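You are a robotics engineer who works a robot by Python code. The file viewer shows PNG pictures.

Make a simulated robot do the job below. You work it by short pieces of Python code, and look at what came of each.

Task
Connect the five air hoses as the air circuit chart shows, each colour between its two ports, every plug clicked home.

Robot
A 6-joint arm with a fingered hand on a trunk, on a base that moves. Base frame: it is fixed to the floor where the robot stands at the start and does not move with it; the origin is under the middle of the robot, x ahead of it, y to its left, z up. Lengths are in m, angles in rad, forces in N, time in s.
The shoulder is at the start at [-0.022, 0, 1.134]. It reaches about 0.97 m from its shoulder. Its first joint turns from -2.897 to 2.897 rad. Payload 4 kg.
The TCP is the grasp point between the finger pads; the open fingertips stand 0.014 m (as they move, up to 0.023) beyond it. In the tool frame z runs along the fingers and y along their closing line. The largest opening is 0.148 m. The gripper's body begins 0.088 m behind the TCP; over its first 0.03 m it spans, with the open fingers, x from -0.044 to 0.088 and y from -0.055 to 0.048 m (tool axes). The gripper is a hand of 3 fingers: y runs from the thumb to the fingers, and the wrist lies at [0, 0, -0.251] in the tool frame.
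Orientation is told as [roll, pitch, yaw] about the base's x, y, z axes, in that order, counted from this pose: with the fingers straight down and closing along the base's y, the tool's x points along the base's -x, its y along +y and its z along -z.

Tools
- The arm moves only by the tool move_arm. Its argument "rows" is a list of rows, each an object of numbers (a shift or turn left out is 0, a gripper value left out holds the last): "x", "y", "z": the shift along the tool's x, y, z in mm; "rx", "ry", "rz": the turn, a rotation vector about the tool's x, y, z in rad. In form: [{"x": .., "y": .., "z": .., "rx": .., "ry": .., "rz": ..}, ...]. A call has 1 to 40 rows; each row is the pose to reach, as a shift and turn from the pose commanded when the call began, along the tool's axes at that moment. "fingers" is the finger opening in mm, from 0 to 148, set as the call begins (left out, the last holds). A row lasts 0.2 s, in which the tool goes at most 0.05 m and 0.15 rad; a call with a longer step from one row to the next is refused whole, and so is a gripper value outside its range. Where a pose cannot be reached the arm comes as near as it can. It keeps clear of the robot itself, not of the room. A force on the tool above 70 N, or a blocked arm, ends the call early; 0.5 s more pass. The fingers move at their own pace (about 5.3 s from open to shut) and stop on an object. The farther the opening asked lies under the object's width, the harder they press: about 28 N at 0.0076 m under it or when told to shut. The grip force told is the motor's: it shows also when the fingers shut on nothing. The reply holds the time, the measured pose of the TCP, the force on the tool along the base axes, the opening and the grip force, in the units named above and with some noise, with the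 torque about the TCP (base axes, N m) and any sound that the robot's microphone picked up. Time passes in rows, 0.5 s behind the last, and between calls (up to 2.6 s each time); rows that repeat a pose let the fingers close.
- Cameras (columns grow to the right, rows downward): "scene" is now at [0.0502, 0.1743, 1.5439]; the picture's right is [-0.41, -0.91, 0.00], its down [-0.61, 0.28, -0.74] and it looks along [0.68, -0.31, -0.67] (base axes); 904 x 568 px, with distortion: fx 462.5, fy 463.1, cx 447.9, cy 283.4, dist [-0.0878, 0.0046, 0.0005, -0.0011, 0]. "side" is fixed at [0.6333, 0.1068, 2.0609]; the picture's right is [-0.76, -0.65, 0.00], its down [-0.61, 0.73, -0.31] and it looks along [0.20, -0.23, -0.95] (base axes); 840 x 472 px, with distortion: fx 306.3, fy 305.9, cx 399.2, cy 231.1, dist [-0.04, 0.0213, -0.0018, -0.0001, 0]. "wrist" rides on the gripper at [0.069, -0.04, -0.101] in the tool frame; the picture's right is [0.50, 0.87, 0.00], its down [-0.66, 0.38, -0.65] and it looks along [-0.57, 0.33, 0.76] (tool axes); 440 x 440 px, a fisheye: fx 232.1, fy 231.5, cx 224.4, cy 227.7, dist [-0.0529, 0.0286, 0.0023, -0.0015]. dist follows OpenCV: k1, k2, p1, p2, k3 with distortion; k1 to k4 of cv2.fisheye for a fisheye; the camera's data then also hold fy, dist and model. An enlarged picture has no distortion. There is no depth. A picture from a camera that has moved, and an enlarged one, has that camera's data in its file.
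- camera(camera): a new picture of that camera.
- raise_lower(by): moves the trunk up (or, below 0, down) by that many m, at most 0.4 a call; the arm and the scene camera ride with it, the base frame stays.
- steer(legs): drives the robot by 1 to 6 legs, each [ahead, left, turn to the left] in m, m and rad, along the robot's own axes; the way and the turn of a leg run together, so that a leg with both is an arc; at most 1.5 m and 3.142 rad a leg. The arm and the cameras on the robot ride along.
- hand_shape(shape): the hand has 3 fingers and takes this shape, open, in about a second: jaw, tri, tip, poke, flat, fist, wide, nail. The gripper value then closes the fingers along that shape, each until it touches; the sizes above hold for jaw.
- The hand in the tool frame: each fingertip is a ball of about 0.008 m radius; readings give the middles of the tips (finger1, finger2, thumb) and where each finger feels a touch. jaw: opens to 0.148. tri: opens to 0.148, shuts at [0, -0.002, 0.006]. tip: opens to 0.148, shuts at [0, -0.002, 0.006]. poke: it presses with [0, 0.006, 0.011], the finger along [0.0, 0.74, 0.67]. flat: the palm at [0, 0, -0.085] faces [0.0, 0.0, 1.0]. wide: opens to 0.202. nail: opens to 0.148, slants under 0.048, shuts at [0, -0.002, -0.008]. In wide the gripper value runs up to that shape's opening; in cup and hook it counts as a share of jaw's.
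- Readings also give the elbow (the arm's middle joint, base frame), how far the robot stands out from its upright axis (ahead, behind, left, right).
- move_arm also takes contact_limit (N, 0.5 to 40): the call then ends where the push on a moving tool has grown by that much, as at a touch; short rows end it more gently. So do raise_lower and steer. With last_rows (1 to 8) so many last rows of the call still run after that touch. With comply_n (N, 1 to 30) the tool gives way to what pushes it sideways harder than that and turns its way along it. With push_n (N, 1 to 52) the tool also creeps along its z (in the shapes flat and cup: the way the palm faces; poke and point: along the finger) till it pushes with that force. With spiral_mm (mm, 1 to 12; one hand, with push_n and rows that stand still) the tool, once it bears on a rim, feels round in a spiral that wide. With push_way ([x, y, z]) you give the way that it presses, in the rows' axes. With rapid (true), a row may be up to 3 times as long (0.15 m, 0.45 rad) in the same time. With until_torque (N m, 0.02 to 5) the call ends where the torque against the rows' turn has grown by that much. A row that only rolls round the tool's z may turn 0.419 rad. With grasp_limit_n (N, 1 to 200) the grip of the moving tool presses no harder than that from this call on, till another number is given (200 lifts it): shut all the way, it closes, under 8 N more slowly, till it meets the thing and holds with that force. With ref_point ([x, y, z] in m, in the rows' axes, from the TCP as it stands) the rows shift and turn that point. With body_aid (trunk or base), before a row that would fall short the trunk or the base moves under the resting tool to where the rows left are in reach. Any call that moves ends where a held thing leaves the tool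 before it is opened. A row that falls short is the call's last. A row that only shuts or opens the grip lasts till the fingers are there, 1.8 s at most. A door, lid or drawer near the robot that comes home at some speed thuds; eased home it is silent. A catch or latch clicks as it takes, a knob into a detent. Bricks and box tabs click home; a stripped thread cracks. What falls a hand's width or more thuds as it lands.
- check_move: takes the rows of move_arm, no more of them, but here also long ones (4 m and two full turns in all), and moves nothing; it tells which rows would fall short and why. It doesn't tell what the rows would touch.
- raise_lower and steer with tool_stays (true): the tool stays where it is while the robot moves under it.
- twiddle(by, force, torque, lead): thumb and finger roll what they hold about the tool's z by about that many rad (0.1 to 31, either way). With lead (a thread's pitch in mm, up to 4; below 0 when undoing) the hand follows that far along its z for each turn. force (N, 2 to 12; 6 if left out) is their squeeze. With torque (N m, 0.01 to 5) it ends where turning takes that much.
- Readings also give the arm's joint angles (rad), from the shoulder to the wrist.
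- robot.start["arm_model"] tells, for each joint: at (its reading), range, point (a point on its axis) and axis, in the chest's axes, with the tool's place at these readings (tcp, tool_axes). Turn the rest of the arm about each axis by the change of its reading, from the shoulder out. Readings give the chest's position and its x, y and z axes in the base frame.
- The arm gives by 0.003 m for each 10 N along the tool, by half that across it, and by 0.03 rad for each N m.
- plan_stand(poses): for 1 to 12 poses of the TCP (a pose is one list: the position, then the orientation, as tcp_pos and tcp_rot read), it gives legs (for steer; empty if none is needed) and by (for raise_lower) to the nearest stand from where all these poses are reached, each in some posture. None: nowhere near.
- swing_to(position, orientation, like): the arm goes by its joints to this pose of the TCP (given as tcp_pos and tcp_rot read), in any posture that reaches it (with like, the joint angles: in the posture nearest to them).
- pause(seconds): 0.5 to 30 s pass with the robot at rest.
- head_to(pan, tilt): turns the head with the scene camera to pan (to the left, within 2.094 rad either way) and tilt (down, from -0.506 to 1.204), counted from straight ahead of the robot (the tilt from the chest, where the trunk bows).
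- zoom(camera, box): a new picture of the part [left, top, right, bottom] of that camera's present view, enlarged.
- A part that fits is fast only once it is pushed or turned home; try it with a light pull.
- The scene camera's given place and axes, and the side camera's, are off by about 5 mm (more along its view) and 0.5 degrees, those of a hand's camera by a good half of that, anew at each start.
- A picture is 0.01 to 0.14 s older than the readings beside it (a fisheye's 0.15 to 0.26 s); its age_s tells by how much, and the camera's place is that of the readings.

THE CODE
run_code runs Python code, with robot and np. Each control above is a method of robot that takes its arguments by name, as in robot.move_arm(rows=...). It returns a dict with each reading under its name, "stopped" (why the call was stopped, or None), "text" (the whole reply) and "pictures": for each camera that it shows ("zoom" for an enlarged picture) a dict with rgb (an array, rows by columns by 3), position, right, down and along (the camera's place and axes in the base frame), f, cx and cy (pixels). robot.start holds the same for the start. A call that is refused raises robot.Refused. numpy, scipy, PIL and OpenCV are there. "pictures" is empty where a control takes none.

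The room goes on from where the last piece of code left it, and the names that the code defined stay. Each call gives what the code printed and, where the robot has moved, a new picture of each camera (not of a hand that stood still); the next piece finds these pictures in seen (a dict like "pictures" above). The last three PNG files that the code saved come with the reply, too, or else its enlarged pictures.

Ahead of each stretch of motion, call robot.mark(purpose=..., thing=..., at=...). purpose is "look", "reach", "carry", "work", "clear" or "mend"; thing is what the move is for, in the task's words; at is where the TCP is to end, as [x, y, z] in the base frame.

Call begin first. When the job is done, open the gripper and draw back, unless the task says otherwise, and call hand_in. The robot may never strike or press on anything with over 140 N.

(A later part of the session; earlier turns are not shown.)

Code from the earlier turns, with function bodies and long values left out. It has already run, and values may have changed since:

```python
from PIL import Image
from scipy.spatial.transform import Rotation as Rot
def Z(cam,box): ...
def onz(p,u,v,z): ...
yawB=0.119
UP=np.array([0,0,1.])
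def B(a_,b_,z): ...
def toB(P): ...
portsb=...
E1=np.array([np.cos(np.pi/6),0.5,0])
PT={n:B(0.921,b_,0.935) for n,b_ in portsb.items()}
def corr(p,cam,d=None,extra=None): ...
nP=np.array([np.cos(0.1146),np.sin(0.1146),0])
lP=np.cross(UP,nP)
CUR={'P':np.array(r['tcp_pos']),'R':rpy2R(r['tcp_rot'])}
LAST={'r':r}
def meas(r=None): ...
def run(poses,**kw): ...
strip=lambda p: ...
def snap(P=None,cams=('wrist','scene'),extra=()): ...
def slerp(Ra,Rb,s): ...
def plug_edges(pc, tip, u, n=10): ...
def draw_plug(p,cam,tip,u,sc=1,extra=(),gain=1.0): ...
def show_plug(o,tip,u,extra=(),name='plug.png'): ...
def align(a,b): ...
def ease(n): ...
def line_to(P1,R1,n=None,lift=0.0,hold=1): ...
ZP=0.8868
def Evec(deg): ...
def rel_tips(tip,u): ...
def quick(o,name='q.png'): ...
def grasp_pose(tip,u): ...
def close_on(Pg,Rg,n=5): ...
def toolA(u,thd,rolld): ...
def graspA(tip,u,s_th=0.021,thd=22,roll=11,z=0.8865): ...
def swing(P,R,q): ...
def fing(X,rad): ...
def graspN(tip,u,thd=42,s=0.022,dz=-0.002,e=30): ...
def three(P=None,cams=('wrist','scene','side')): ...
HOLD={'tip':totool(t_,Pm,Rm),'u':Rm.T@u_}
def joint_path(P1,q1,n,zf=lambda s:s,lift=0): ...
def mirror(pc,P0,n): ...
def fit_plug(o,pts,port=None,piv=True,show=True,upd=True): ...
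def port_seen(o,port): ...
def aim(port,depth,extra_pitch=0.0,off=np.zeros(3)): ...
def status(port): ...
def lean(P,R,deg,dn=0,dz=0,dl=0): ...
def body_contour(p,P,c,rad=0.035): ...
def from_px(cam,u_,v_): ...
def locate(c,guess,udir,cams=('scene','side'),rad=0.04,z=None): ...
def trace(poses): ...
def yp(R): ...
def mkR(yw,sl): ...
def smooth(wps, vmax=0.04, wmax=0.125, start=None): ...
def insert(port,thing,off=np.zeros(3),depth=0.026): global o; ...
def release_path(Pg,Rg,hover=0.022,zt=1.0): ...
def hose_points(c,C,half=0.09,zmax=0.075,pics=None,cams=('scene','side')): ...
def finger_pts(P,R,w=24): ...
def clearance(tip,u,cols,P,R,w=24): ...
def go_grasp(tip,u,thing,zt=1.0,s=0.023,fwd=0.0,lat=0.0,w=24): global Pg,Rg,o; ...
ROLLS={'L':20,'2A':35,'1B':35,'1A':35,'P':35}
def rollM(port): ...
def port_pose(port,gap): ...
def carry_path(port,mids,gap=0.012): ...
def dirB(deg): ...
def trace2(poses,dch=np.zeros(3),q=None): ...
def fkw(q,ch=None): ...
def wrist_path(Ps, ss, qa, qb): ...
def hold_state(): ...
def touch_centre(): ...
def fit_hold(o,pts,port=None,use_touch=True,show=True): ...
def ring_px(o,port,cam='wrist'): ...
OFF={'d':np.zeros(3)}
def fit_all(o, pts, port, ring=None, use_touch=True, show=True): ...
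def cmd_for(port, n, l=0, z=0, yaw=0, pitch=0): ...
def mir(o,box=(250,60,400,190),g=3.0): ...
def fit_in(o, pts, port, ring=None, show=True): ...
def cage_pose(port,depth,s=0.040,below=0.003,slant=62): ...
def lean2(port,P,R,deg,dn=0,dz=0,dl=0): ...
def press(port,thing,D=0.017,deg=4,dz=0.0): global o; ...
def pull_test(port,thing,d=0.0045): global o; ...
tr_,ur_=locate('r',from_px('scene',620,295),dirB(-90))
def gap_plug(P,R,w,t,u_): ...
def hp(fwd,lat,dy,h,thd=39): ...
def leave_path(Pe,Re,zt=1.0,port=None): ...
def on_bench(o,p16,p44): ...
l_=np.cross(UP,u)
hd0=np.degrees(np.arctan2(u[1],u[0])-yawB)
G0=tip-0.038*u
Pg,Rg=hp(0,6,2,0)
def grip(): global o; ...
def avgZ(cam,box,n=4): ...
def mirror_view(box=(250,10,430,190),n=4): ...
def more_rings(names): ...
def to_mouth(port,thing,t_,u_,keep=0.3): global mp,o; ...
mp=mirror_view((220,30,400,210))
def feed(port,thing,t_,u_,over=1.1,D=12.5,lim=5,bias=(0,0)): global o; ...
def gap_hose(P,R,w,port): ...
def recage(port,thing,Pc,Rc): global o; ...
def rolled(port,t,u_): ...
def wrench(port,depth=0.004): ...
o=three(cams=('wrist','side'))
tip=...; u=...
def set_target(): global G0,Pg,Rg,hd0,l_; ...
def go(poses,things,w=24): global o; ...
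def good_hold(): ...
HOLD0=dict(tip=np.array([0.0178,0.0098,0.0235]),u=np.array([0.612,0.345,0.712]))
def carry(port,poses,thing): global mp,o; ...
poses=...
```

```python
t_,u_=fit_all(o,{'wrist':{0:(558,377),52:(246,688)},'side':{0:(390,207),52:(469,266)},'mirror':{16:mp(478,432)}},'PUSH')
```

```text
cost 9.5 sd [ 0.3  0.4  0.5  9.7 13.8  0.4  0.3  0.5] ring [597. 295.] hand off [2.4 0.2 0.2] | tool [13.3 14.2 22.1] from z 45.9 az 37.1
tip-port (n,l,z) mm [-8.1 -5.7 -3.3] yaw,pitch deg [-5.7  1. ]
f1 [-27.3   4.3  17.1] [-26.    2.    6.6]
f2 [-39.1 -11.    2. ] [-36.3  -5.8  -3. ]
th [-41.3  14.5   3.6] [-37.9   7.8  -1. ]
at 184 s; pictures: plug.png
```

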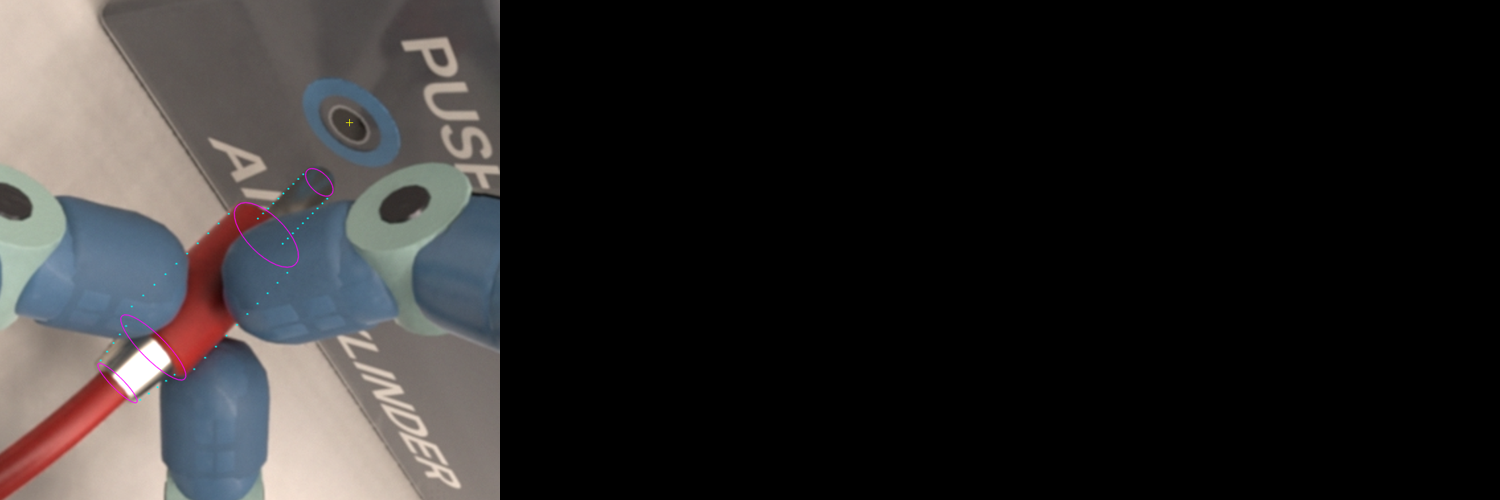

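```python
def to_mouth(port,thing,t_,u_,keep=0.3,n1=-1.0):
    global o,mp
    n0=(t_-PT[port])@nP*1000;yw,pt=np.degrees([np.arcsin(u_@lP),np.arcsin(u_[2])])
    l0,z0=[(t_-PT[port])@v*1000 for v in (lP,UP)];k=3 if max(abs(yw),abs(pt))<12 else 4
    poses=[]
    for s in np.linspace(0,1,k+1)[1:]:
        g=min(1,s*1.3);f=1-(1-keep)*s;poses.append(cmd_for(port,n0+(n1-n0)*s,l0*(1-g),z0*(1-g),yw*f,pt*f))
    assert trace(poses)
    robot.mark(purpose='carry',thing=thing,at=poses[-1][0].tolist())
    r=run(poses);hold_state()
    o=three(cams=('wrist','side'));quick(o);mp=mirror_view((220,40,400,220))
to_mouth('PUSH','red hose plug',t_,u_)
```

```text
rows 3 ok True q end [ 0.44  0.79  0.    1.47 -1.68 -0.38  2.41] max dq [0.   0.01 0.   0.02 0.06 0.02 0.04] q5 -0.38 -0.35 step 0.003 0.023
t: 185.1 | tcp_pos: [0.9521, -0.4139, 0.9371] | tcp_rot: [0.457, 0.656, -2.282] | contact_force: [-0.1, -0.2, 0.5] | wrist_torque: [0.0, 0.01, -0.06] | width: 0.0114 | gripper_force: 6.7 | fingertips: [[0.0104, 0.0047, -0.0089], [-0.0139, 0.0072, -0.0073], [-0.0002, -0.0145, -0.0083]] | touch: [[0.0049, 0.0037, -0.0013], [-0.0113, 0.0023, -0.0019], [-0.0051, -0.0086, -0.0032]] | joint angles: [0.44, 0.792, 0.0, 1.466, -1.674, -0.382, 2.405] | joints allow a turn about the tool's z of: [0.524, -5.411] | chest position: [0.1929, -0.266, 1.1376]
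  err mm [ 0.0503 -0.0318 -2.0773] rot [0.0023 0.001  0.0024]
f1 r,z 11.4 -8.9 touch [True, True, True] w 0.0114
at 185 s; pictures: scene, wrist, side, w.png, sd.png, m.png
```

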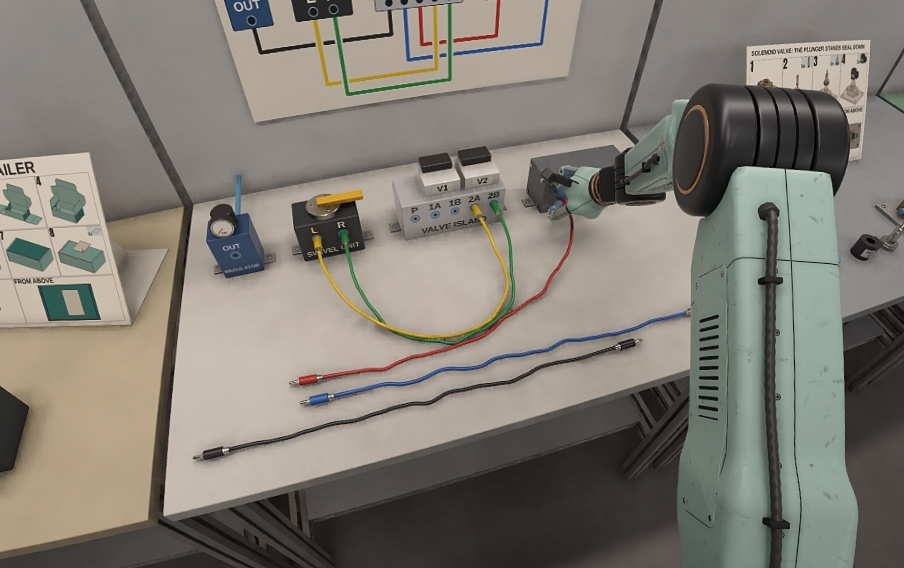

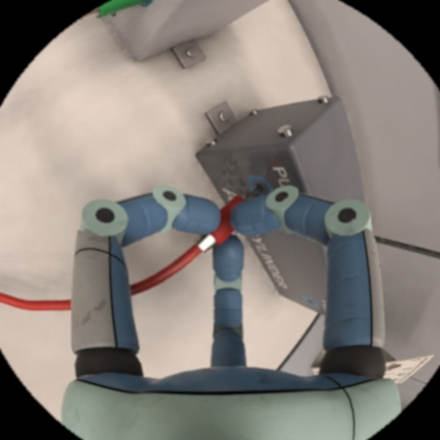

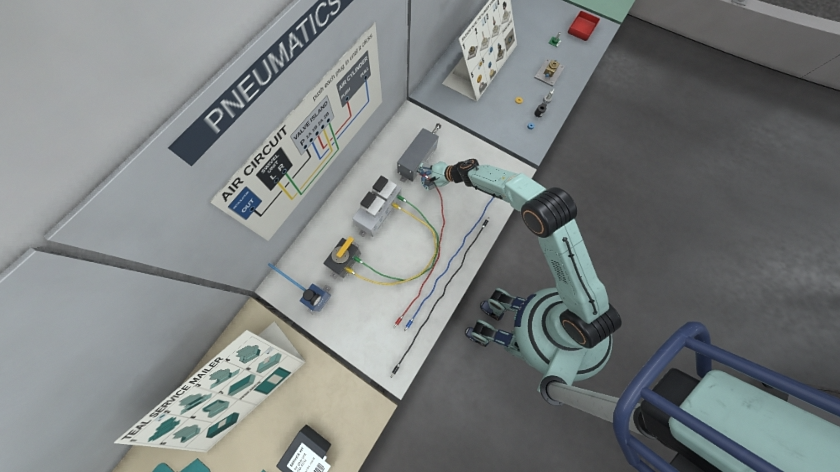

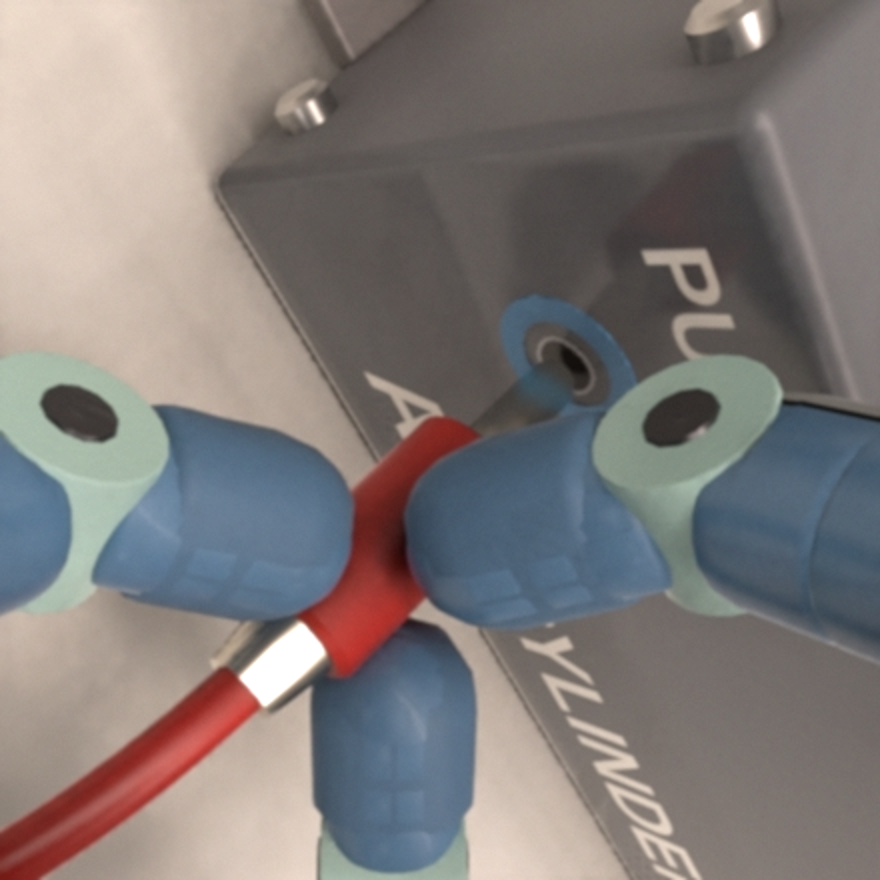

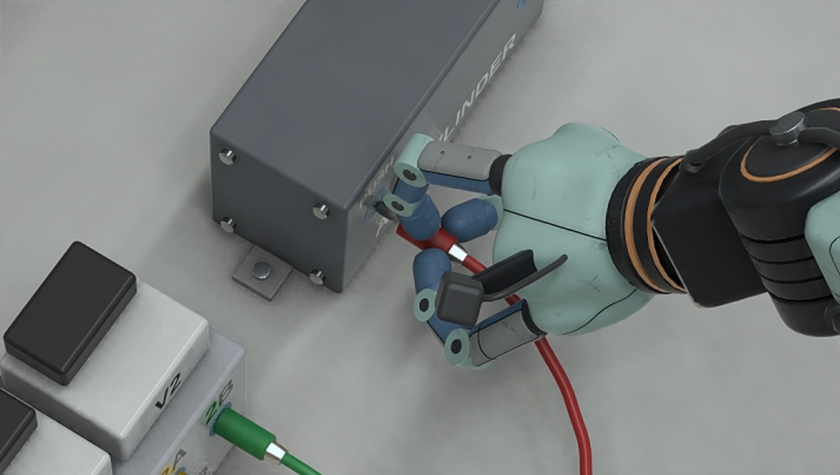

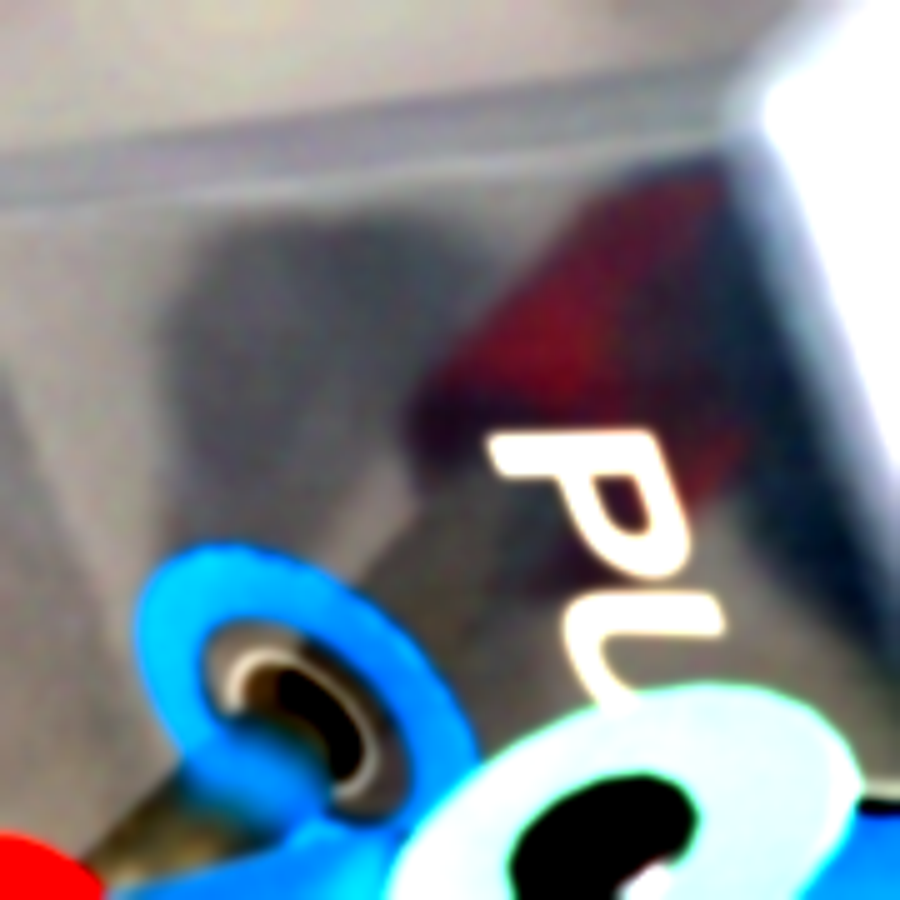

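```python
t_,u_=fit_all(o,{'wrist':{0:(557,377),52:(245,688)},'side':{0:(379,205),52:(466,259)},'mirror':{16:mp(516,492)}},'PUSH',ring=mp(302,722),show=False)
def feed(port,thing,t_,u_,over=1.1,D=11.0,lim=6,bias=(0,0),lean_=0):
    global o
    n0,l0,z0=[(t_-PT[port])@v*1000 for v in (nP,lP,UP)];yw,pt=np.degrees([np.arcsin(u_@lP),np.arcsin(u_[2])])
    l1,z1=l0*(1-over)+bias[0],z0*(1-over)+bias[1];n0=min(n0,0.3)
    rows_=[(n0-0.2,0.25*l0+0.75*l1,0.25*z0+0.75*z1,0.85),(n0+0.4,l1,z1,0.7)] if (np.hypot(l0,z0)>0.9 and n0>-0.8) else [(max(n0+0.6,-0.2),l1,z1,0.7)]
    rows_+=[(n,l1,z1,f) for n,f in [(2.0,0.5),(4,0.3),(6.3,0.1),(8.7,0),(D,0)]]
    poses=[]
    for n,l,z,f in rows_:
        P,R=cmd_for(port,n,l,z,yw*f,pt*f);pv=HOLD['tip']-0.036*HOLD['u']
        R2=Rot.from_rotvec(-(rollM(port)@lP)*np.radians(lean_*max(0,n-4)/(D-4))).as_matrix()@R;poses.append((P+R@pv-R2@pv,R2))
    robot.mark(purpose='work',thing=thing,at=poses[-2][0].tolist())
    r=run(poses,contact_limit=lim);hold_state();status(port)
    o=three(cams=('wrist','side'));quick(o);return r
if np.linalg.norm(np.cross(t_-PT['PUSH'],nP))<0.002: r=feed('PUSH','red hose plug',t_,u_,lean_=6)
```

```text
cost 4.3 sd [ 0.3  0.4  0.5  9.7 13.9  0.4  0.3  0.5] ring [561. 369.] hand off [ 2.1 -0.3 -0.4] | tool [13.9 13.9 22.3] from z 45.5 az 37.7
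tip-port (n,l,z) mm [-1.7  0.   0.8] yaw,pitch deg [-1.8 -0.1]
f1 [-27.8   3.6  16.7] [-26.    1.8   7.6]
f2 [-39.3 -11.9   1.6] [-36.2  -6.   -2.3]
th [-41.8  13.6   3.1] [-38.4   6.4  -1.4]
t: 187.0 | tcp_pos: [0.9631, -0.412, 0.936] | tcp_rot: [0.554, 0.727, -2.187] | contact_force: [-2.6, -0.1, -0.8] | wrist_torque: [-0.03, -0.01, -0.03] | width: 0.0117 | gripper_force: 8.6 | fingertips: [[0.0058, 0.0029, -0.0118], [-0.0137, 0.007, -0.0084], [-0.0002, -0.0145, -0.0083]] | touch: [[0.0007, 0.0008, -0.0048], [-0.0114, 0.0016, -0.0025], [-0.0042, -0.009, -0.0037]] | joint angles: [0.452, 0.824, 0.0, 1.471, -1.377, -0.449, 2.079] | joints allow a turn about the tool's z of: [0.873, -5.061] | chest position: [0.1925, -0.2659, 1.1376]
  err mm [-1.0917  1.532  -2.9411] rot [0.0012 0.004  0.0046]
f1 r,z 6.5 -11.799999999999999 touch [True, True, True] w 0.0117
nominal tip-port [7.6 1.9 3.1] force n,l,z [-2.6  0.2 -0.8]
at 187 s; pictures: scene, wrist, side, w.png, sd.png
```

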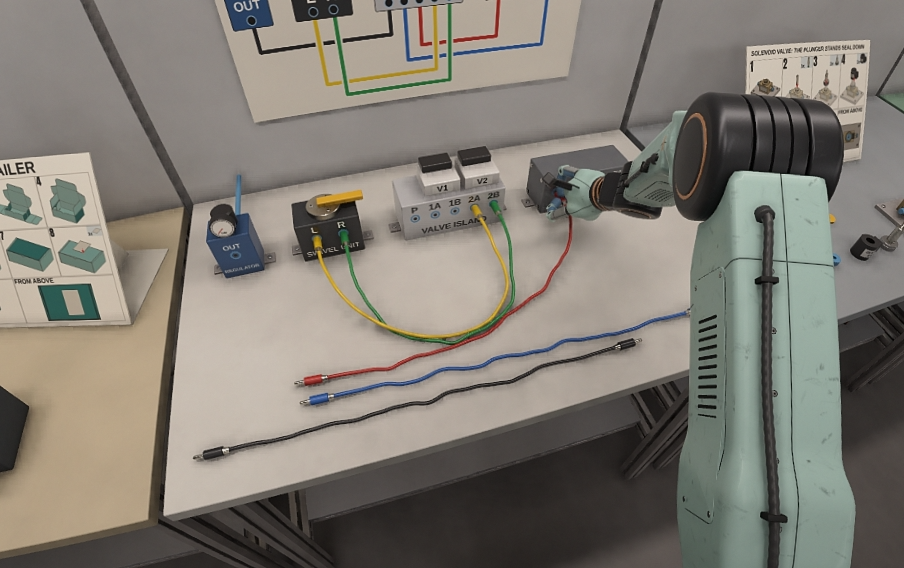

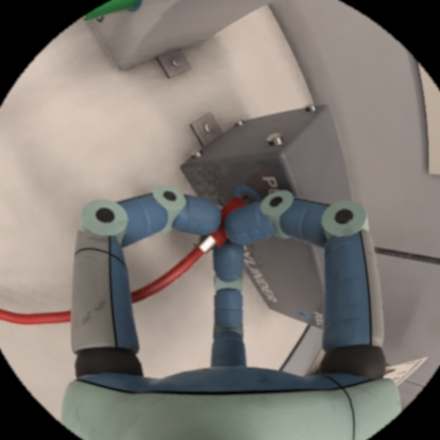

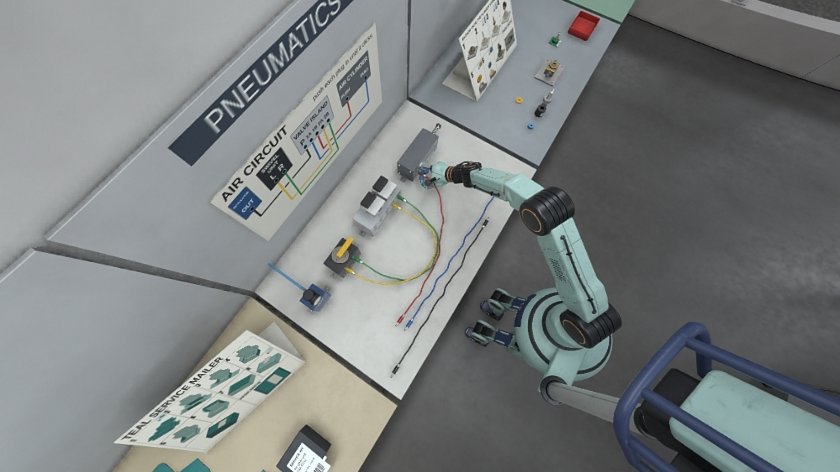

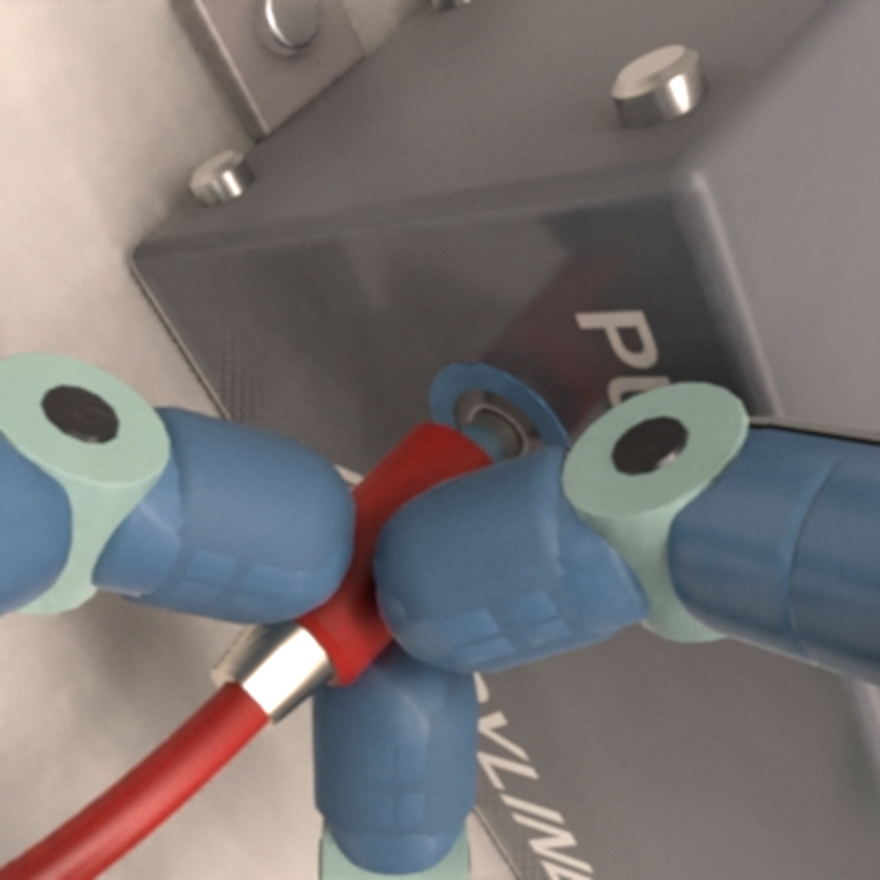

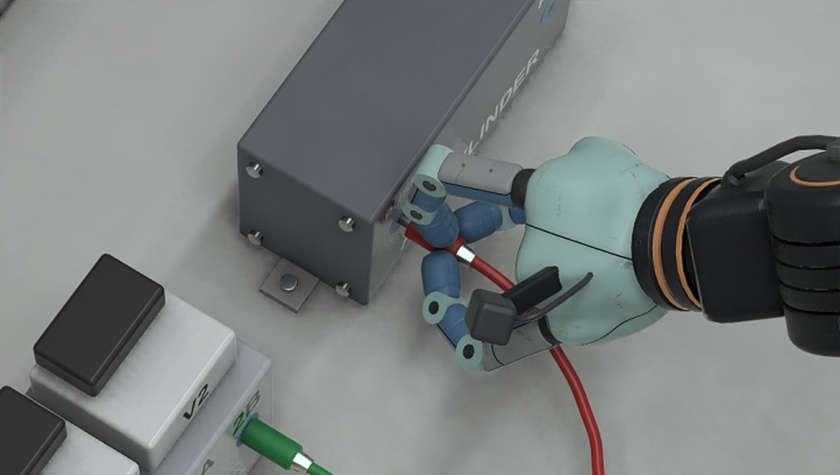

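```python
t_,u_=fit_in(o,{'wrist':{52:(248,698)},'side':{52:(472,259)}},'PUSH',ring=(494,427),show=False)
def shoulder(port,thing,t_,u_,s=0.051,h=0.0017,dlean=0,droll=0):
    global o
    Pm,Rm=meas();M=rollM(port);up=M@UP;lf=M@lP
    Q=Rot.from_rotvec(-nP*np.radians(droll)).as_matrix()@Rot.from_rotvec(-lf*np.radians(dlean)).as_matrix()
    ROLLS[port]=ROLLS.get(port,0)+droll;M=rollM(port);up=M@UP;lf=M@lP
    ft=np.array(LAST['r']['fingertips']);mid=(ft[1]+ft[2])/2;F=np.array(LAST['r']['contact_force'])
    axis_pt=t_-s*u_;axis_pt=axis_pt+0.5*((PT[port]-axis_pt)-nP*((PT[port]-axis_pt)@nP))
    now=Pm+OFF['d']+Q@Rm@(-0.006*E1+np.array([0,0,-0.008]))
    sh=axis_pt+h*up-now+0.0003*F;print('shift n,l,up',np.round([sh@v*1000 for v in(nP,lf,up)],1))
    P0,R_0=CUR['P'],CUR['R'];R1=Q@R_0
    poses=[(P0+k*sh,slerp(R_0,R1,k)) for k in (0.03,0.1,0.4,0.8,1.0)];assert trace(poses)
    robot.mark(purpose='work',thing=thing,at=poses[-1][0].tolist())
    r=run(poses,fingers=18);assert not r['stopped']
    r=run([poses[-1]]*4,fingers=0,grasp_limit_n=10);status(port);rolled(port,t_,u_)
    o=three(cams=('wrist','side'));quick(o)
shoulder('PUSH','red hose plug',t_,u_,dlean=4)
```

```text
cost 3.5 depth mm 8.3 yaw,pitch [-0.8 -0.5] hand off [ 2.1 -0.8 -0.3] from z 39.3 az 40.1
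f1 [-33.4   2.9  14.4] [-31.3   2.4   5.8]
f2 [-38.6 -11.2   0.9] [-35.1  -4.9  -3.4]
th [-40.7  14.1   1.3] [-36.9   7.7  -2.1]
shift n,l,up [-13.6  -2.   -0.3]
rows 5 ok True q end [ 0.47  0.81  0.    1.56 -1.13 -0.52  1.82] max dq [0.01 0.01 0.   0.04 0.09 0.03 0.1 ] q5 -0.52 -0.45 step 0.005 0.028
t: 188.5 | tcp_pos: [0.9513, -0.416, 0.9355] | tcp_rot: [0.631, 0.774, -2.135] | contact_force: [-0.1, -0.2, 0.0] | wrist_torque: [-0.01, 0.0, -0.01] | width: 0.0182 | gripper_force: 0.1 | fingertips: [[0.0148, 0.0081, -0.0095], [-0.0137, 0.007, -0.0084], [-0.0002, -0.0171, -0.0084]] | joint angles: [0.469, 0.813, 0.0, 1.555, -1.14, -0.524, 1.82] | joints allow a turn about the tool's z of: [1.222, -4.712] | chest position: [0.1929, -0.2659, 1.1376]
  err mm [ 0.3139  0.86   -3.1565] rot [0.0006 0.0004 0.0042]
t: 190.6 | tcp_pos: [0.9513, -0.4172, 0.9362] | tcp_rot: [0.629, 0.772, -2.138] | contact_force: [-2.5, -0.4, -0.1] | mean force: [-1.35, 0.03, 0.54] | wrist_torque: [0.0, 0.04, -0.04] | width: 0.0066 | gripper_force: 8.0 | fingertips: [[0.003, 0.0006, -0.0129], [-0.011, 0.0073, -0.0079], [0.0003, -0.014, -0.0071]] | touch: [-, [-0.0069, 0.001, -0.0014], [-0.0046, -0.0089, -0.0008]] | joint angles: [0.469, 0.812, 0.0, 1.557, -1.141, -0.524, 1.822] | joints allow a turn about the tool's z of: [1.222, -4.712] | chest position: [0.1926, -0.2659, 1.1376]
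  err mm [ 0.1714 -0.3315 -2.4565] rot [-0.0003  0.0027  0.0026]
nominal tip-port [-6.  -3.2  2.5] force n,l,z [-1.3  0.2  0.5]
 rolled f1 [-49.6  -0.8  12.3] None
 rolled f2 [-49.1 -13.8   2.4] [-44.3  -5.8  -1.1]
 rolled th [-51.5  10.1   0.9] [-46.6   3.7  -4. ]
at 191 s; pictures: scene, wrist, side, w.png, sd.png
```

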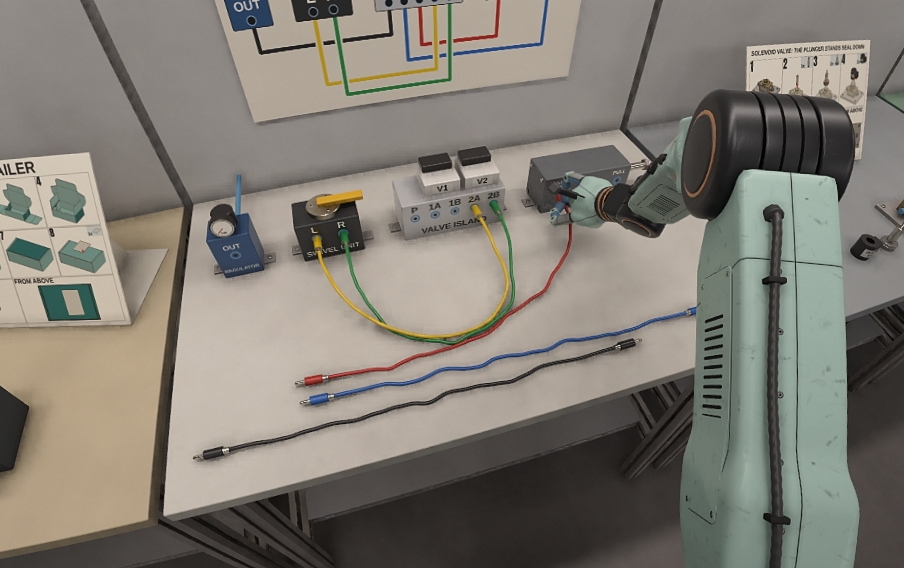

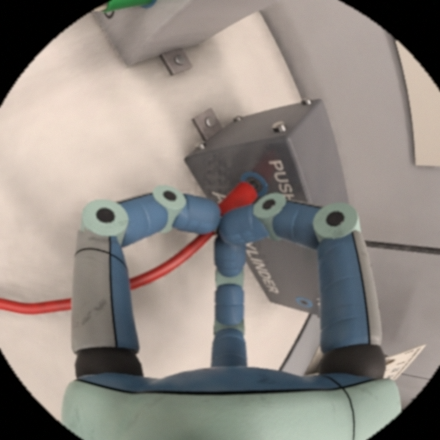

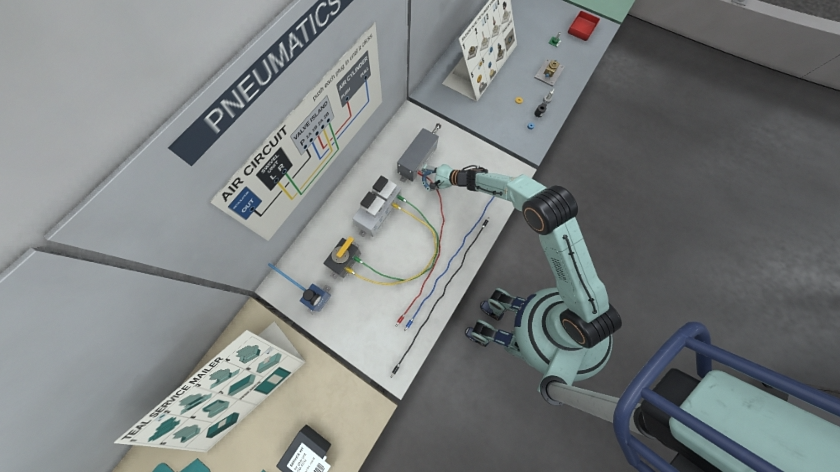

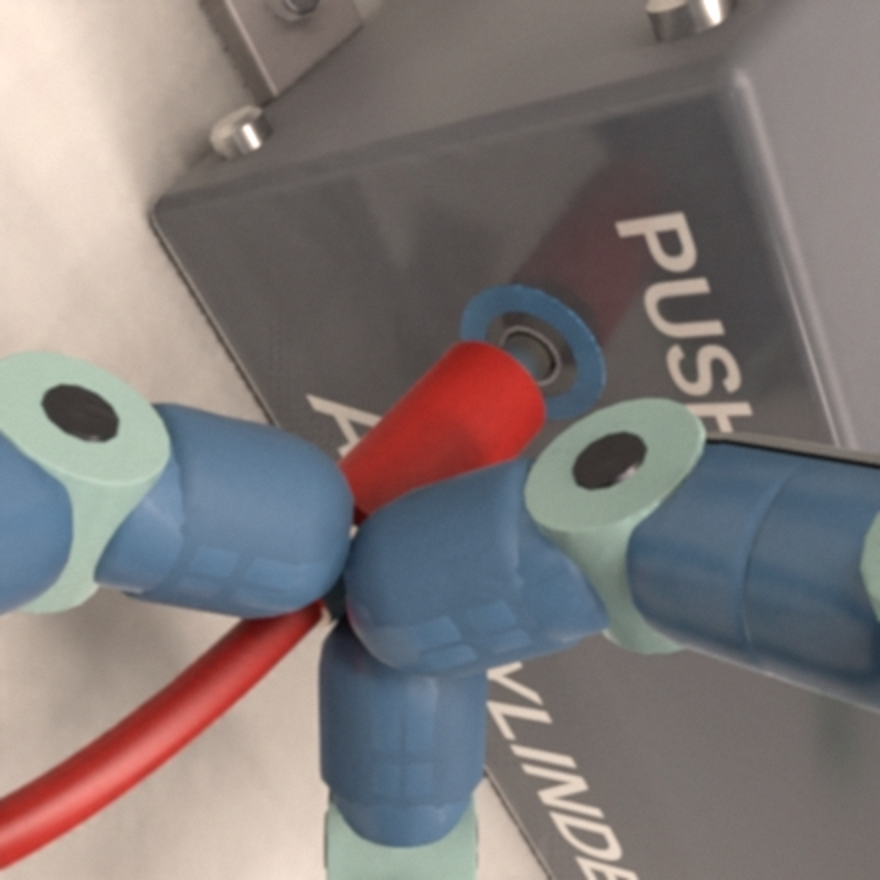

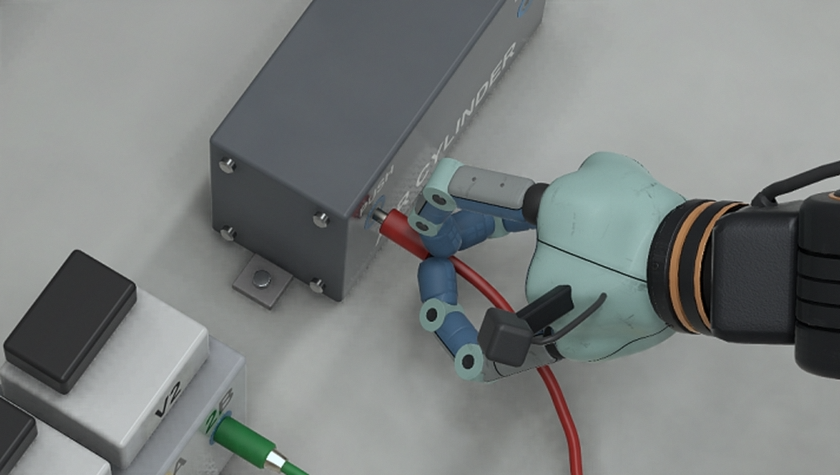

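```python
def push_home(port,thing,D=15,dup=0,dl=0):
    global o
    P0,R_0=CUR['P'],CUR['R'];M=rollM(port)
    poses=[(P0+(a*D*nP+c*(dup*M@UP+dl*M@lP))/1000,R_0) for a,c in [(0.06,0.5),(0.2,1),(0.44,1),(0.72,1),(1,1)]]
    robot.mark(purpose='work',thing=thing,at=(meas()[0]+0.008*nP).tolist())
    r=run(poses,grasp_limit_n=18);status(port);rolled(port,PT[port]+0.016*nP,nP);wrench(port)
    ok='snap' in r['text'] or 'click' in r['text'];print('SNAP',ok)
    if ok: pull_test(port,thing,d=0.004)
    o=three(cams=('wrist','side'));quick(o);return ok
ok=push_home('PUSH','red hose plug',dl=0.7,dup=0.5)
```

```text
t: 192.1 | tcp_pos: [0.9597, -0.4129, 0.9387] | tcp_rot: [0.627, 0.771, -2.137] | contact_force: [-15.9, 0.6, 1.1] | wrist_torque: [-0.02, 0.04, 0.02] | width: 0.0031 | gripper_force: 4.9 | fingertips: [[-0.0038, -0.0067, -0.0199], [-0.0032, 0.0061, -0.012], [-0.0002, -0.0121, -0.008]] | touch: [-, -, [-0.0021, -0.0083, -0.006]] | joint angles: [0.461, 0.826, 0.0, 1.518, -1.178, -0.506, 1.871] | joints allow a turn about the tool's z of: [1.047, -4.887] | chest position: [0.1903, -0.2658, 1.1374] | heard: snap
  err mm [-5.9804  2.3069 -0.4565] rot [-0.0004  0.0044  0.005 ]
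nominal tip-port [2.8 0.2 4.9] force n,l,z [-15.7   2.4   1.1]
 rolled f1 [-59.8   4.8  11. ] None
 rolled f2 [-48.3  -4.9  12.2] None
 rolled th [-50.5  12.1   4.3] [-48.3   8.1   3.4]
moment about the pin (n,l,z) [-0.02 -0.   -0.  ]
SNAP True
t: 193.4 | tcp_pos: [0.9566, -0.4122, 0.9392] | tcp_rot: [0.633, 0.776, -2.132] | contact_force: [-1.2, 5.5, 1.7] | wrist_torque: [0.02, 0.01, 0.0] | width: 0.0 | gripper_force: 18.3 | fingertips: [[-0.0076, -0.0081, -0.0217], [-0.0002, 0.006, -0.0101], [-0.0001, -0.0071, -0.0073]] | joint angles: [0.463, 0.812, 0.0, 1.545, -1.152, -0.517, 1.84] | joints allow a turn about the tool's z of: [1.047, -4.712] | chest position: [0.1927, -0.2657, 1.1374] | stopped in row 3: the held thing left the tool; the commanded pose is now the measured one
  err mm [1.015  3.326  0.0435] rot [ 0.0015 -0.0019  0.0058]
nominal tip-port [-0.2  1.3  5.6] force n,l,z [-0.6  5.6  1.7]
at 194 s; pictures: scene, wrist, side, w.png, sd.png
```

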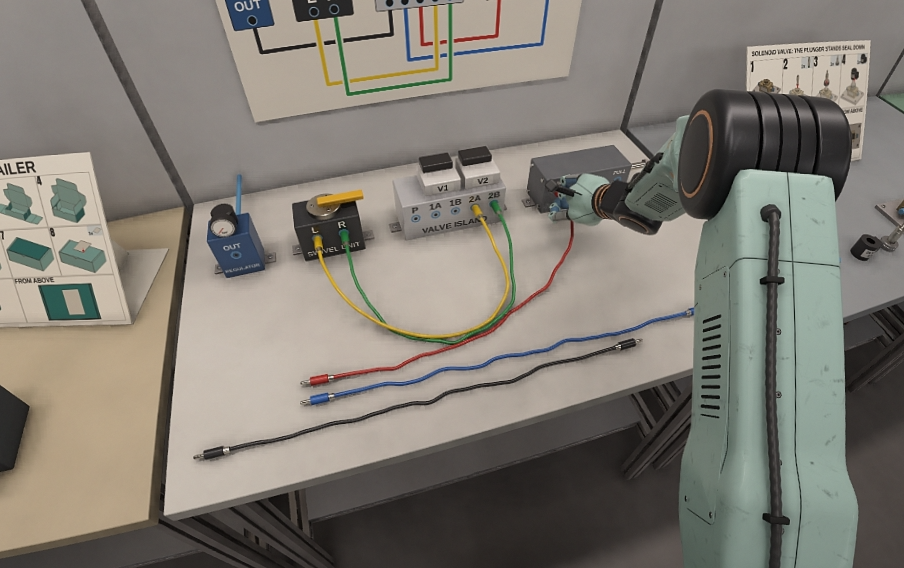

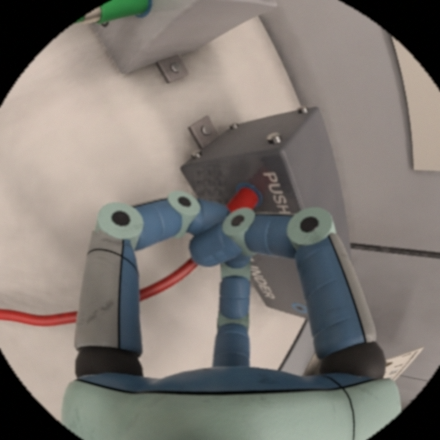

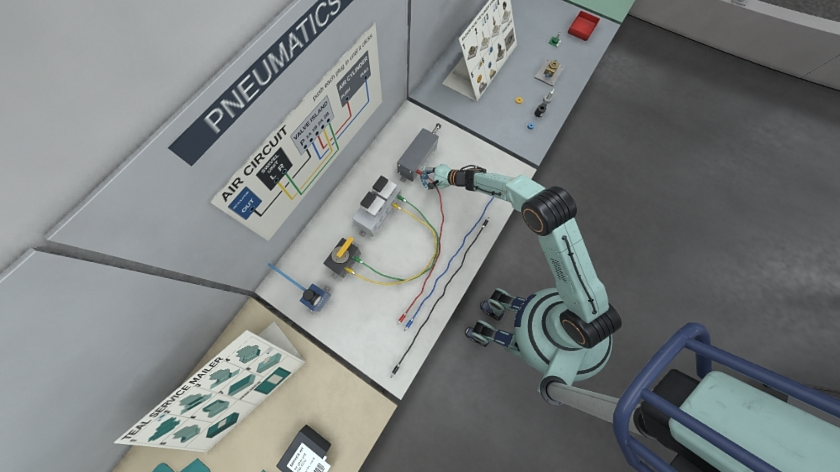

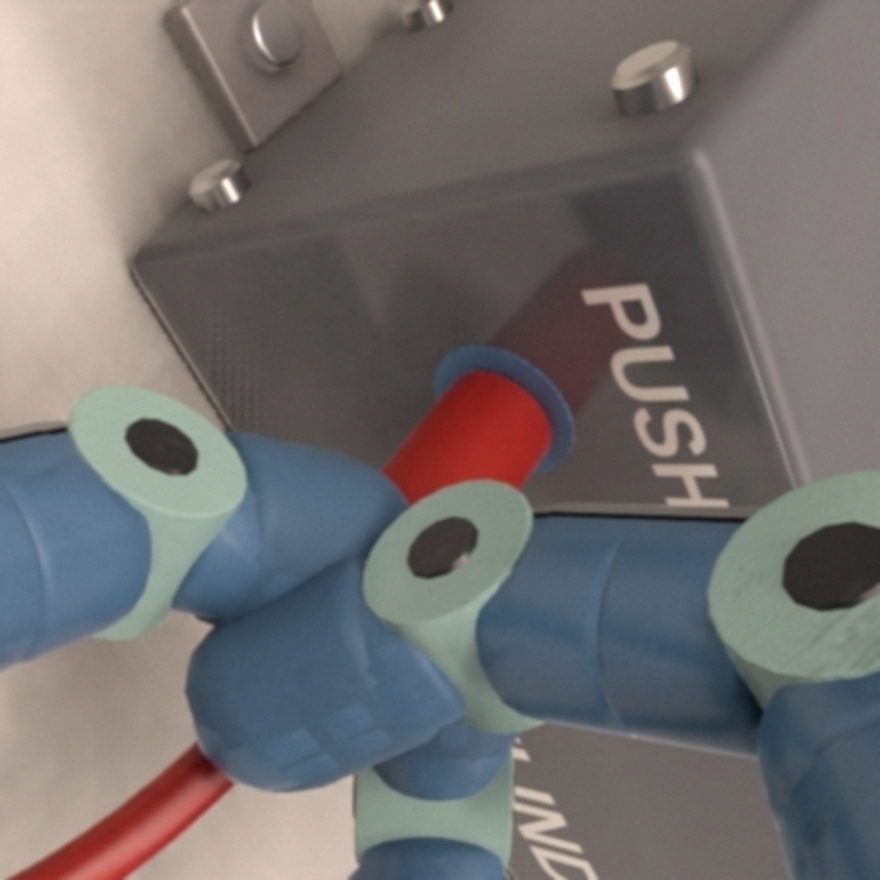

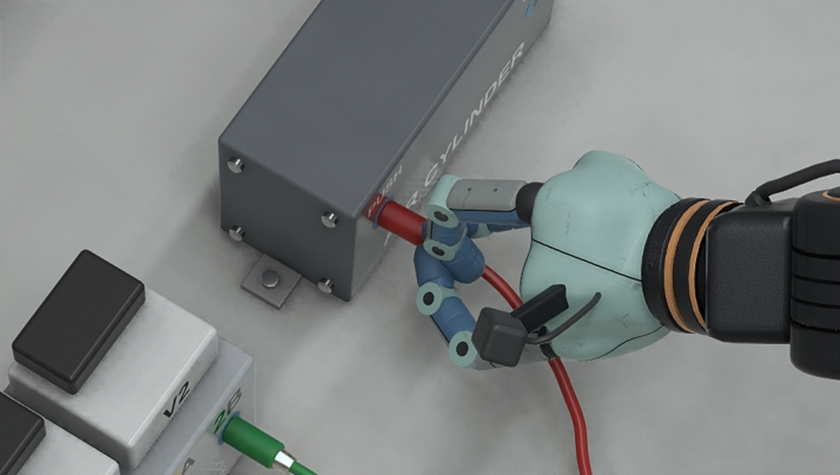

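```python
show_plug(o,PT['PUSH']+0.016*nP,nP,name='home.png')
tb_,ub_=locate('b',from_px('scene',319,399),dirB(90))
tip,u=locate('r',from_px('scene',319,380),dirB(95));set_target()
F=np.stack([u,l_,UP],1);print('blue tip, rear',((tb_-tip)@F*1000).round(),((tb_-0.044*ub_-tip)@F*1000).round())
H=clearance(tip,u,'rb',Pg,Rg)
Image.fromarray(Z('side',[370,255,470,345])['rgb']).save('sd.png')
```

```text
scene [0.6257 0.0004 0.8868] dir deg 88.2 fit mm 0.13
side [0.6257 0.0012 0.8868] dir deg 88.5 fit mm 0.22
scene [ 0.6588 -0.0026  0.8868] dir deg 86.8 fit mm 0.16
side [ 0.6591 -0.0018  0.8868] dir deg 86.4 fit mm 0.15
blue tip, rear [ 1. 34.  0.] [-43.  33.   0.]
r f1 gap mm -2.2 finger [-16.   0.  19.] hose [-21.   4.  15.]
r f2 gap mm 2.6 finger [-40. -18.  -0.] hose [-38.  -5.  -1.]
r th gap mm 2.9 finger [-40.  18.  -0.] hose [-38.   5.   2.]
r [(-110, [0.0, -3.0]), (-95, [0.0, -2.0]), (-80, [-1.0, -2.0]), (-65, [0.0, -0.0]), (-35, [1.0, 3.0]), (-20, [1.0, 2.0])]
b th gap mm -7.6 finger [-51.  33.  -1.] hose [-53.  32.  -1.]
b [(-110, [29.0, -3.0]), (-95, [31.0, -1.0]), (-80, [32.0, -1.0]), (-65, [32.0, -1.0]), (-35, [34.0, 4.0]), (-20, [34.0, 3.0])]
at 194 s; pictures: home.png, loc.png, sd.png
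```

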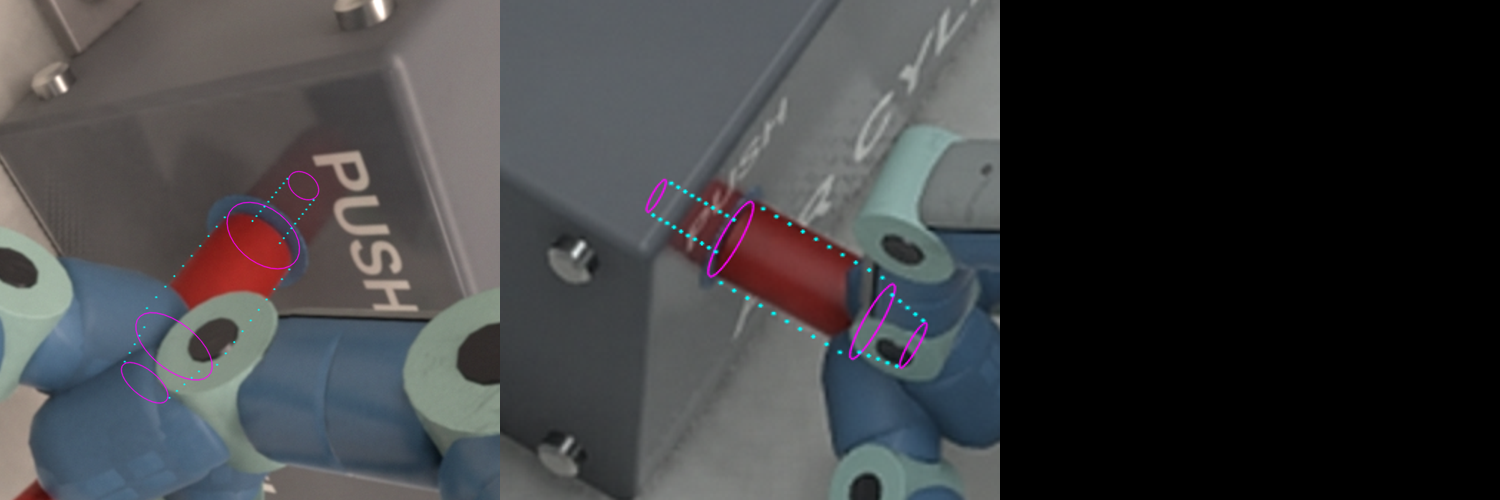

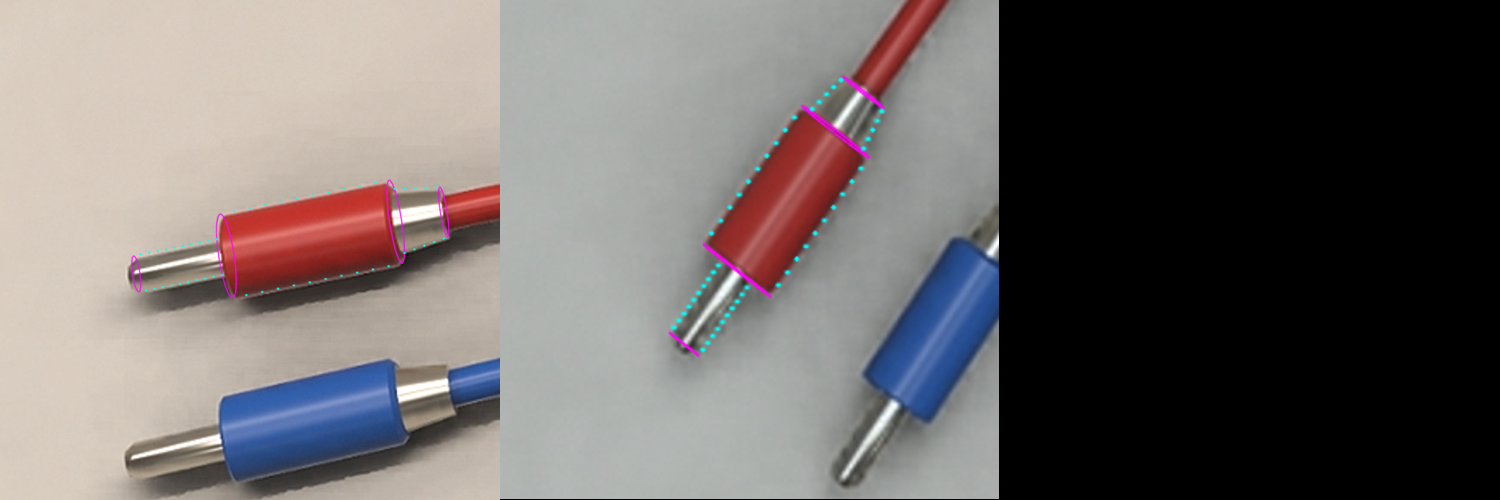

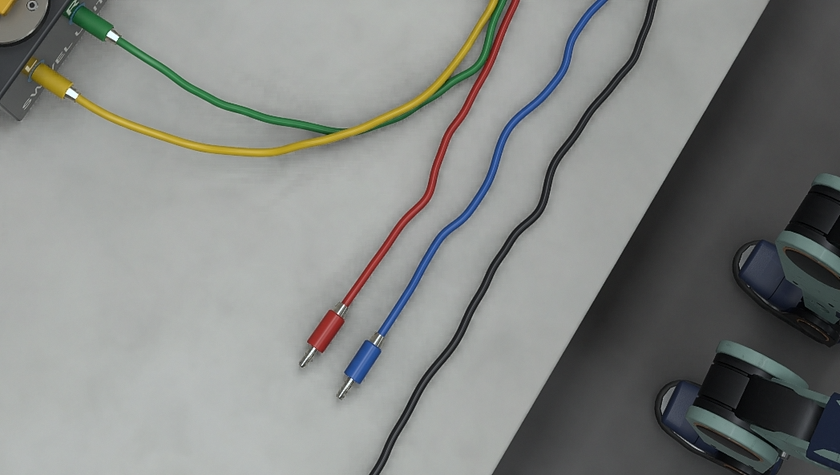

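```python
pz=corr(Z('scene',[480,170,760,346]),'scene')
print('check red',toB(onz(pz,445.5,402,ZP)),toB(tr_-0.03*ur_))
C=onz(pz,684,452.5,ZP);A_=onz(pz,725,443,ZP);B_=onz(pz,650,461,ZP);print(toB(C),toB(A_-B_))
print({k:toB(PT[k]).round(4).tolist() for k in PT if k not in portsb})
```

```text
check red [ 0.6744 -0.5521  0.8868] [ 0.6753 -0.5509  0.8868]
[ 0.6023 -0.6631  0.8868] [-0.0012 -0.0491  0.    ]
{'gL': [0.8147, -0.0697, 0.8869], 'gR': [0.8117, -0.7358, 0.887], 'yL': [0.7529, -0.0949, 0.8869], 'yR': [0.7512, -0.7611, 0.887], 'rL': [0.6767, 0.1107, 0.8871], 'rR': [0.6751, -0.555, 0.887], 'bL': [0.6256, 0.0015, 0.887], 'bR': [0.6033, -0.6644, 0.887], 'kL': [0.5804, 0.1614, 0.887], 'kR': [0.5784, -0.5042, 0.887]}
at 194 s; pictures: 553_zoom.png
```

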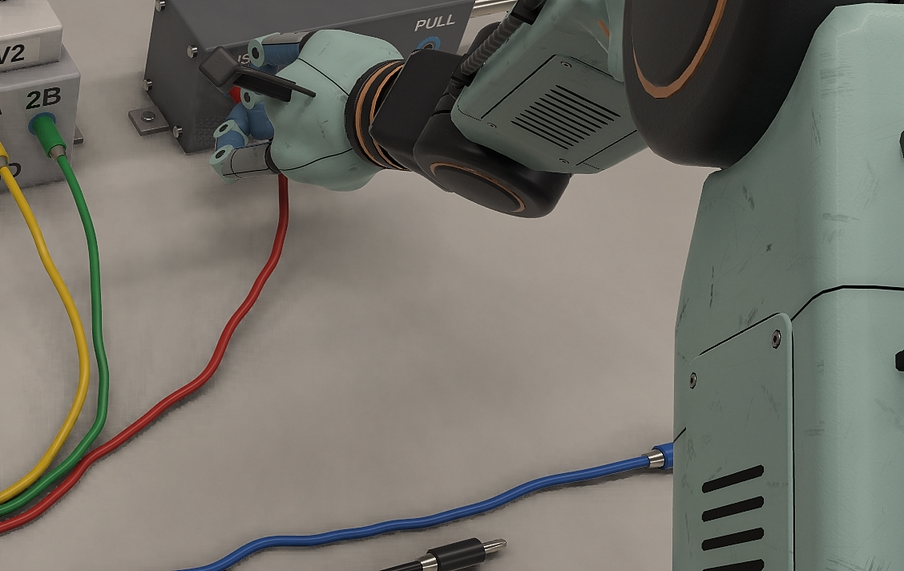

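```python
u=dirB(-91);tip=B(0.6035,-0.6625,ZP)+0.03*u;set_target()
poses=leave_path(*hp(0,0,0,22),port='PUSH',zt=0.98)+[hp(0,0,0,h) for h in (13,7,3.5,2.5)]
assert trace(poses)
go(poses,('red hose plug in PUSH','blue hose plug'))
```

```text
rows 25 ok True q end [ 0.48  0.65  0.    1.93  1.77 -0.56  0.27] max dq [0.04 0.06 0.   0.09 0.31 0.06 0.21] q5 -0.6 -0.42 step 0.027 0.123
t: 195.3 | tcp_pos: [0.9165, -0.4191, 0.9713] | tcp_rot: [0.593, 0.753, -2.274] | contact_force: [-0.1, 1.2, -0.1] | wrist_torque: [0.03, 0.03, -0.01] | width: 0.023 | gripper_force: 0.0 | fingertips: [[0.0178, 0.0096, -0.0074], [-0.0173, 0.0103, -0.0078], [-0.0003, -0.0197, -0.008]] | joint angles: [0.463, 0.66, 0.0, 1.728, -1.007, -0.443, 1.77] | joints allow a turn about the tool's z of: [1.222, -4.712] | chest position: [0.1928, -0.2659, 1.1385]
  err mm [-1.2976 -0.7252  1.0706] rot [ 0.0017 -0.0015 -0.0004]
t: 199.4 | tcp_pos: [0.6767, -0.5893, 0.8914] | tcp_rot: [0.387, 0.576, 2.308] | contact_force: [0.2, -0.6, 0.7] | wrist_torque: [-0.01, 0.05, 0.01] | width: 0.023 | gripper_force: 0.0 | fingertips: [[0.0178, 0.0096, -0.0074], [-0.0173, 0.0103, -0.0078], [-0.0003, -0.0197, -0.008]] | joint angles: [0.487, 0.648, 0.0, 1.929, 1.772, -0.557, 0.265] | joints allow a turn about the tool's z of: [2.618, -3.142] | chest position: [0.1929, -0.2658, 1.1385]
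  err mm [-1.5159 -1.1843  0.3018] rot [-0.001   0.0017 -0.0045]
f1 [-16.   -0.9  23.1] None
f2 [-39.6 -19.    4.5] None
th [-39.8  15.5   4.4] None
at 199 s; pictures: scene, wrist, side, w.png, plug.png
```

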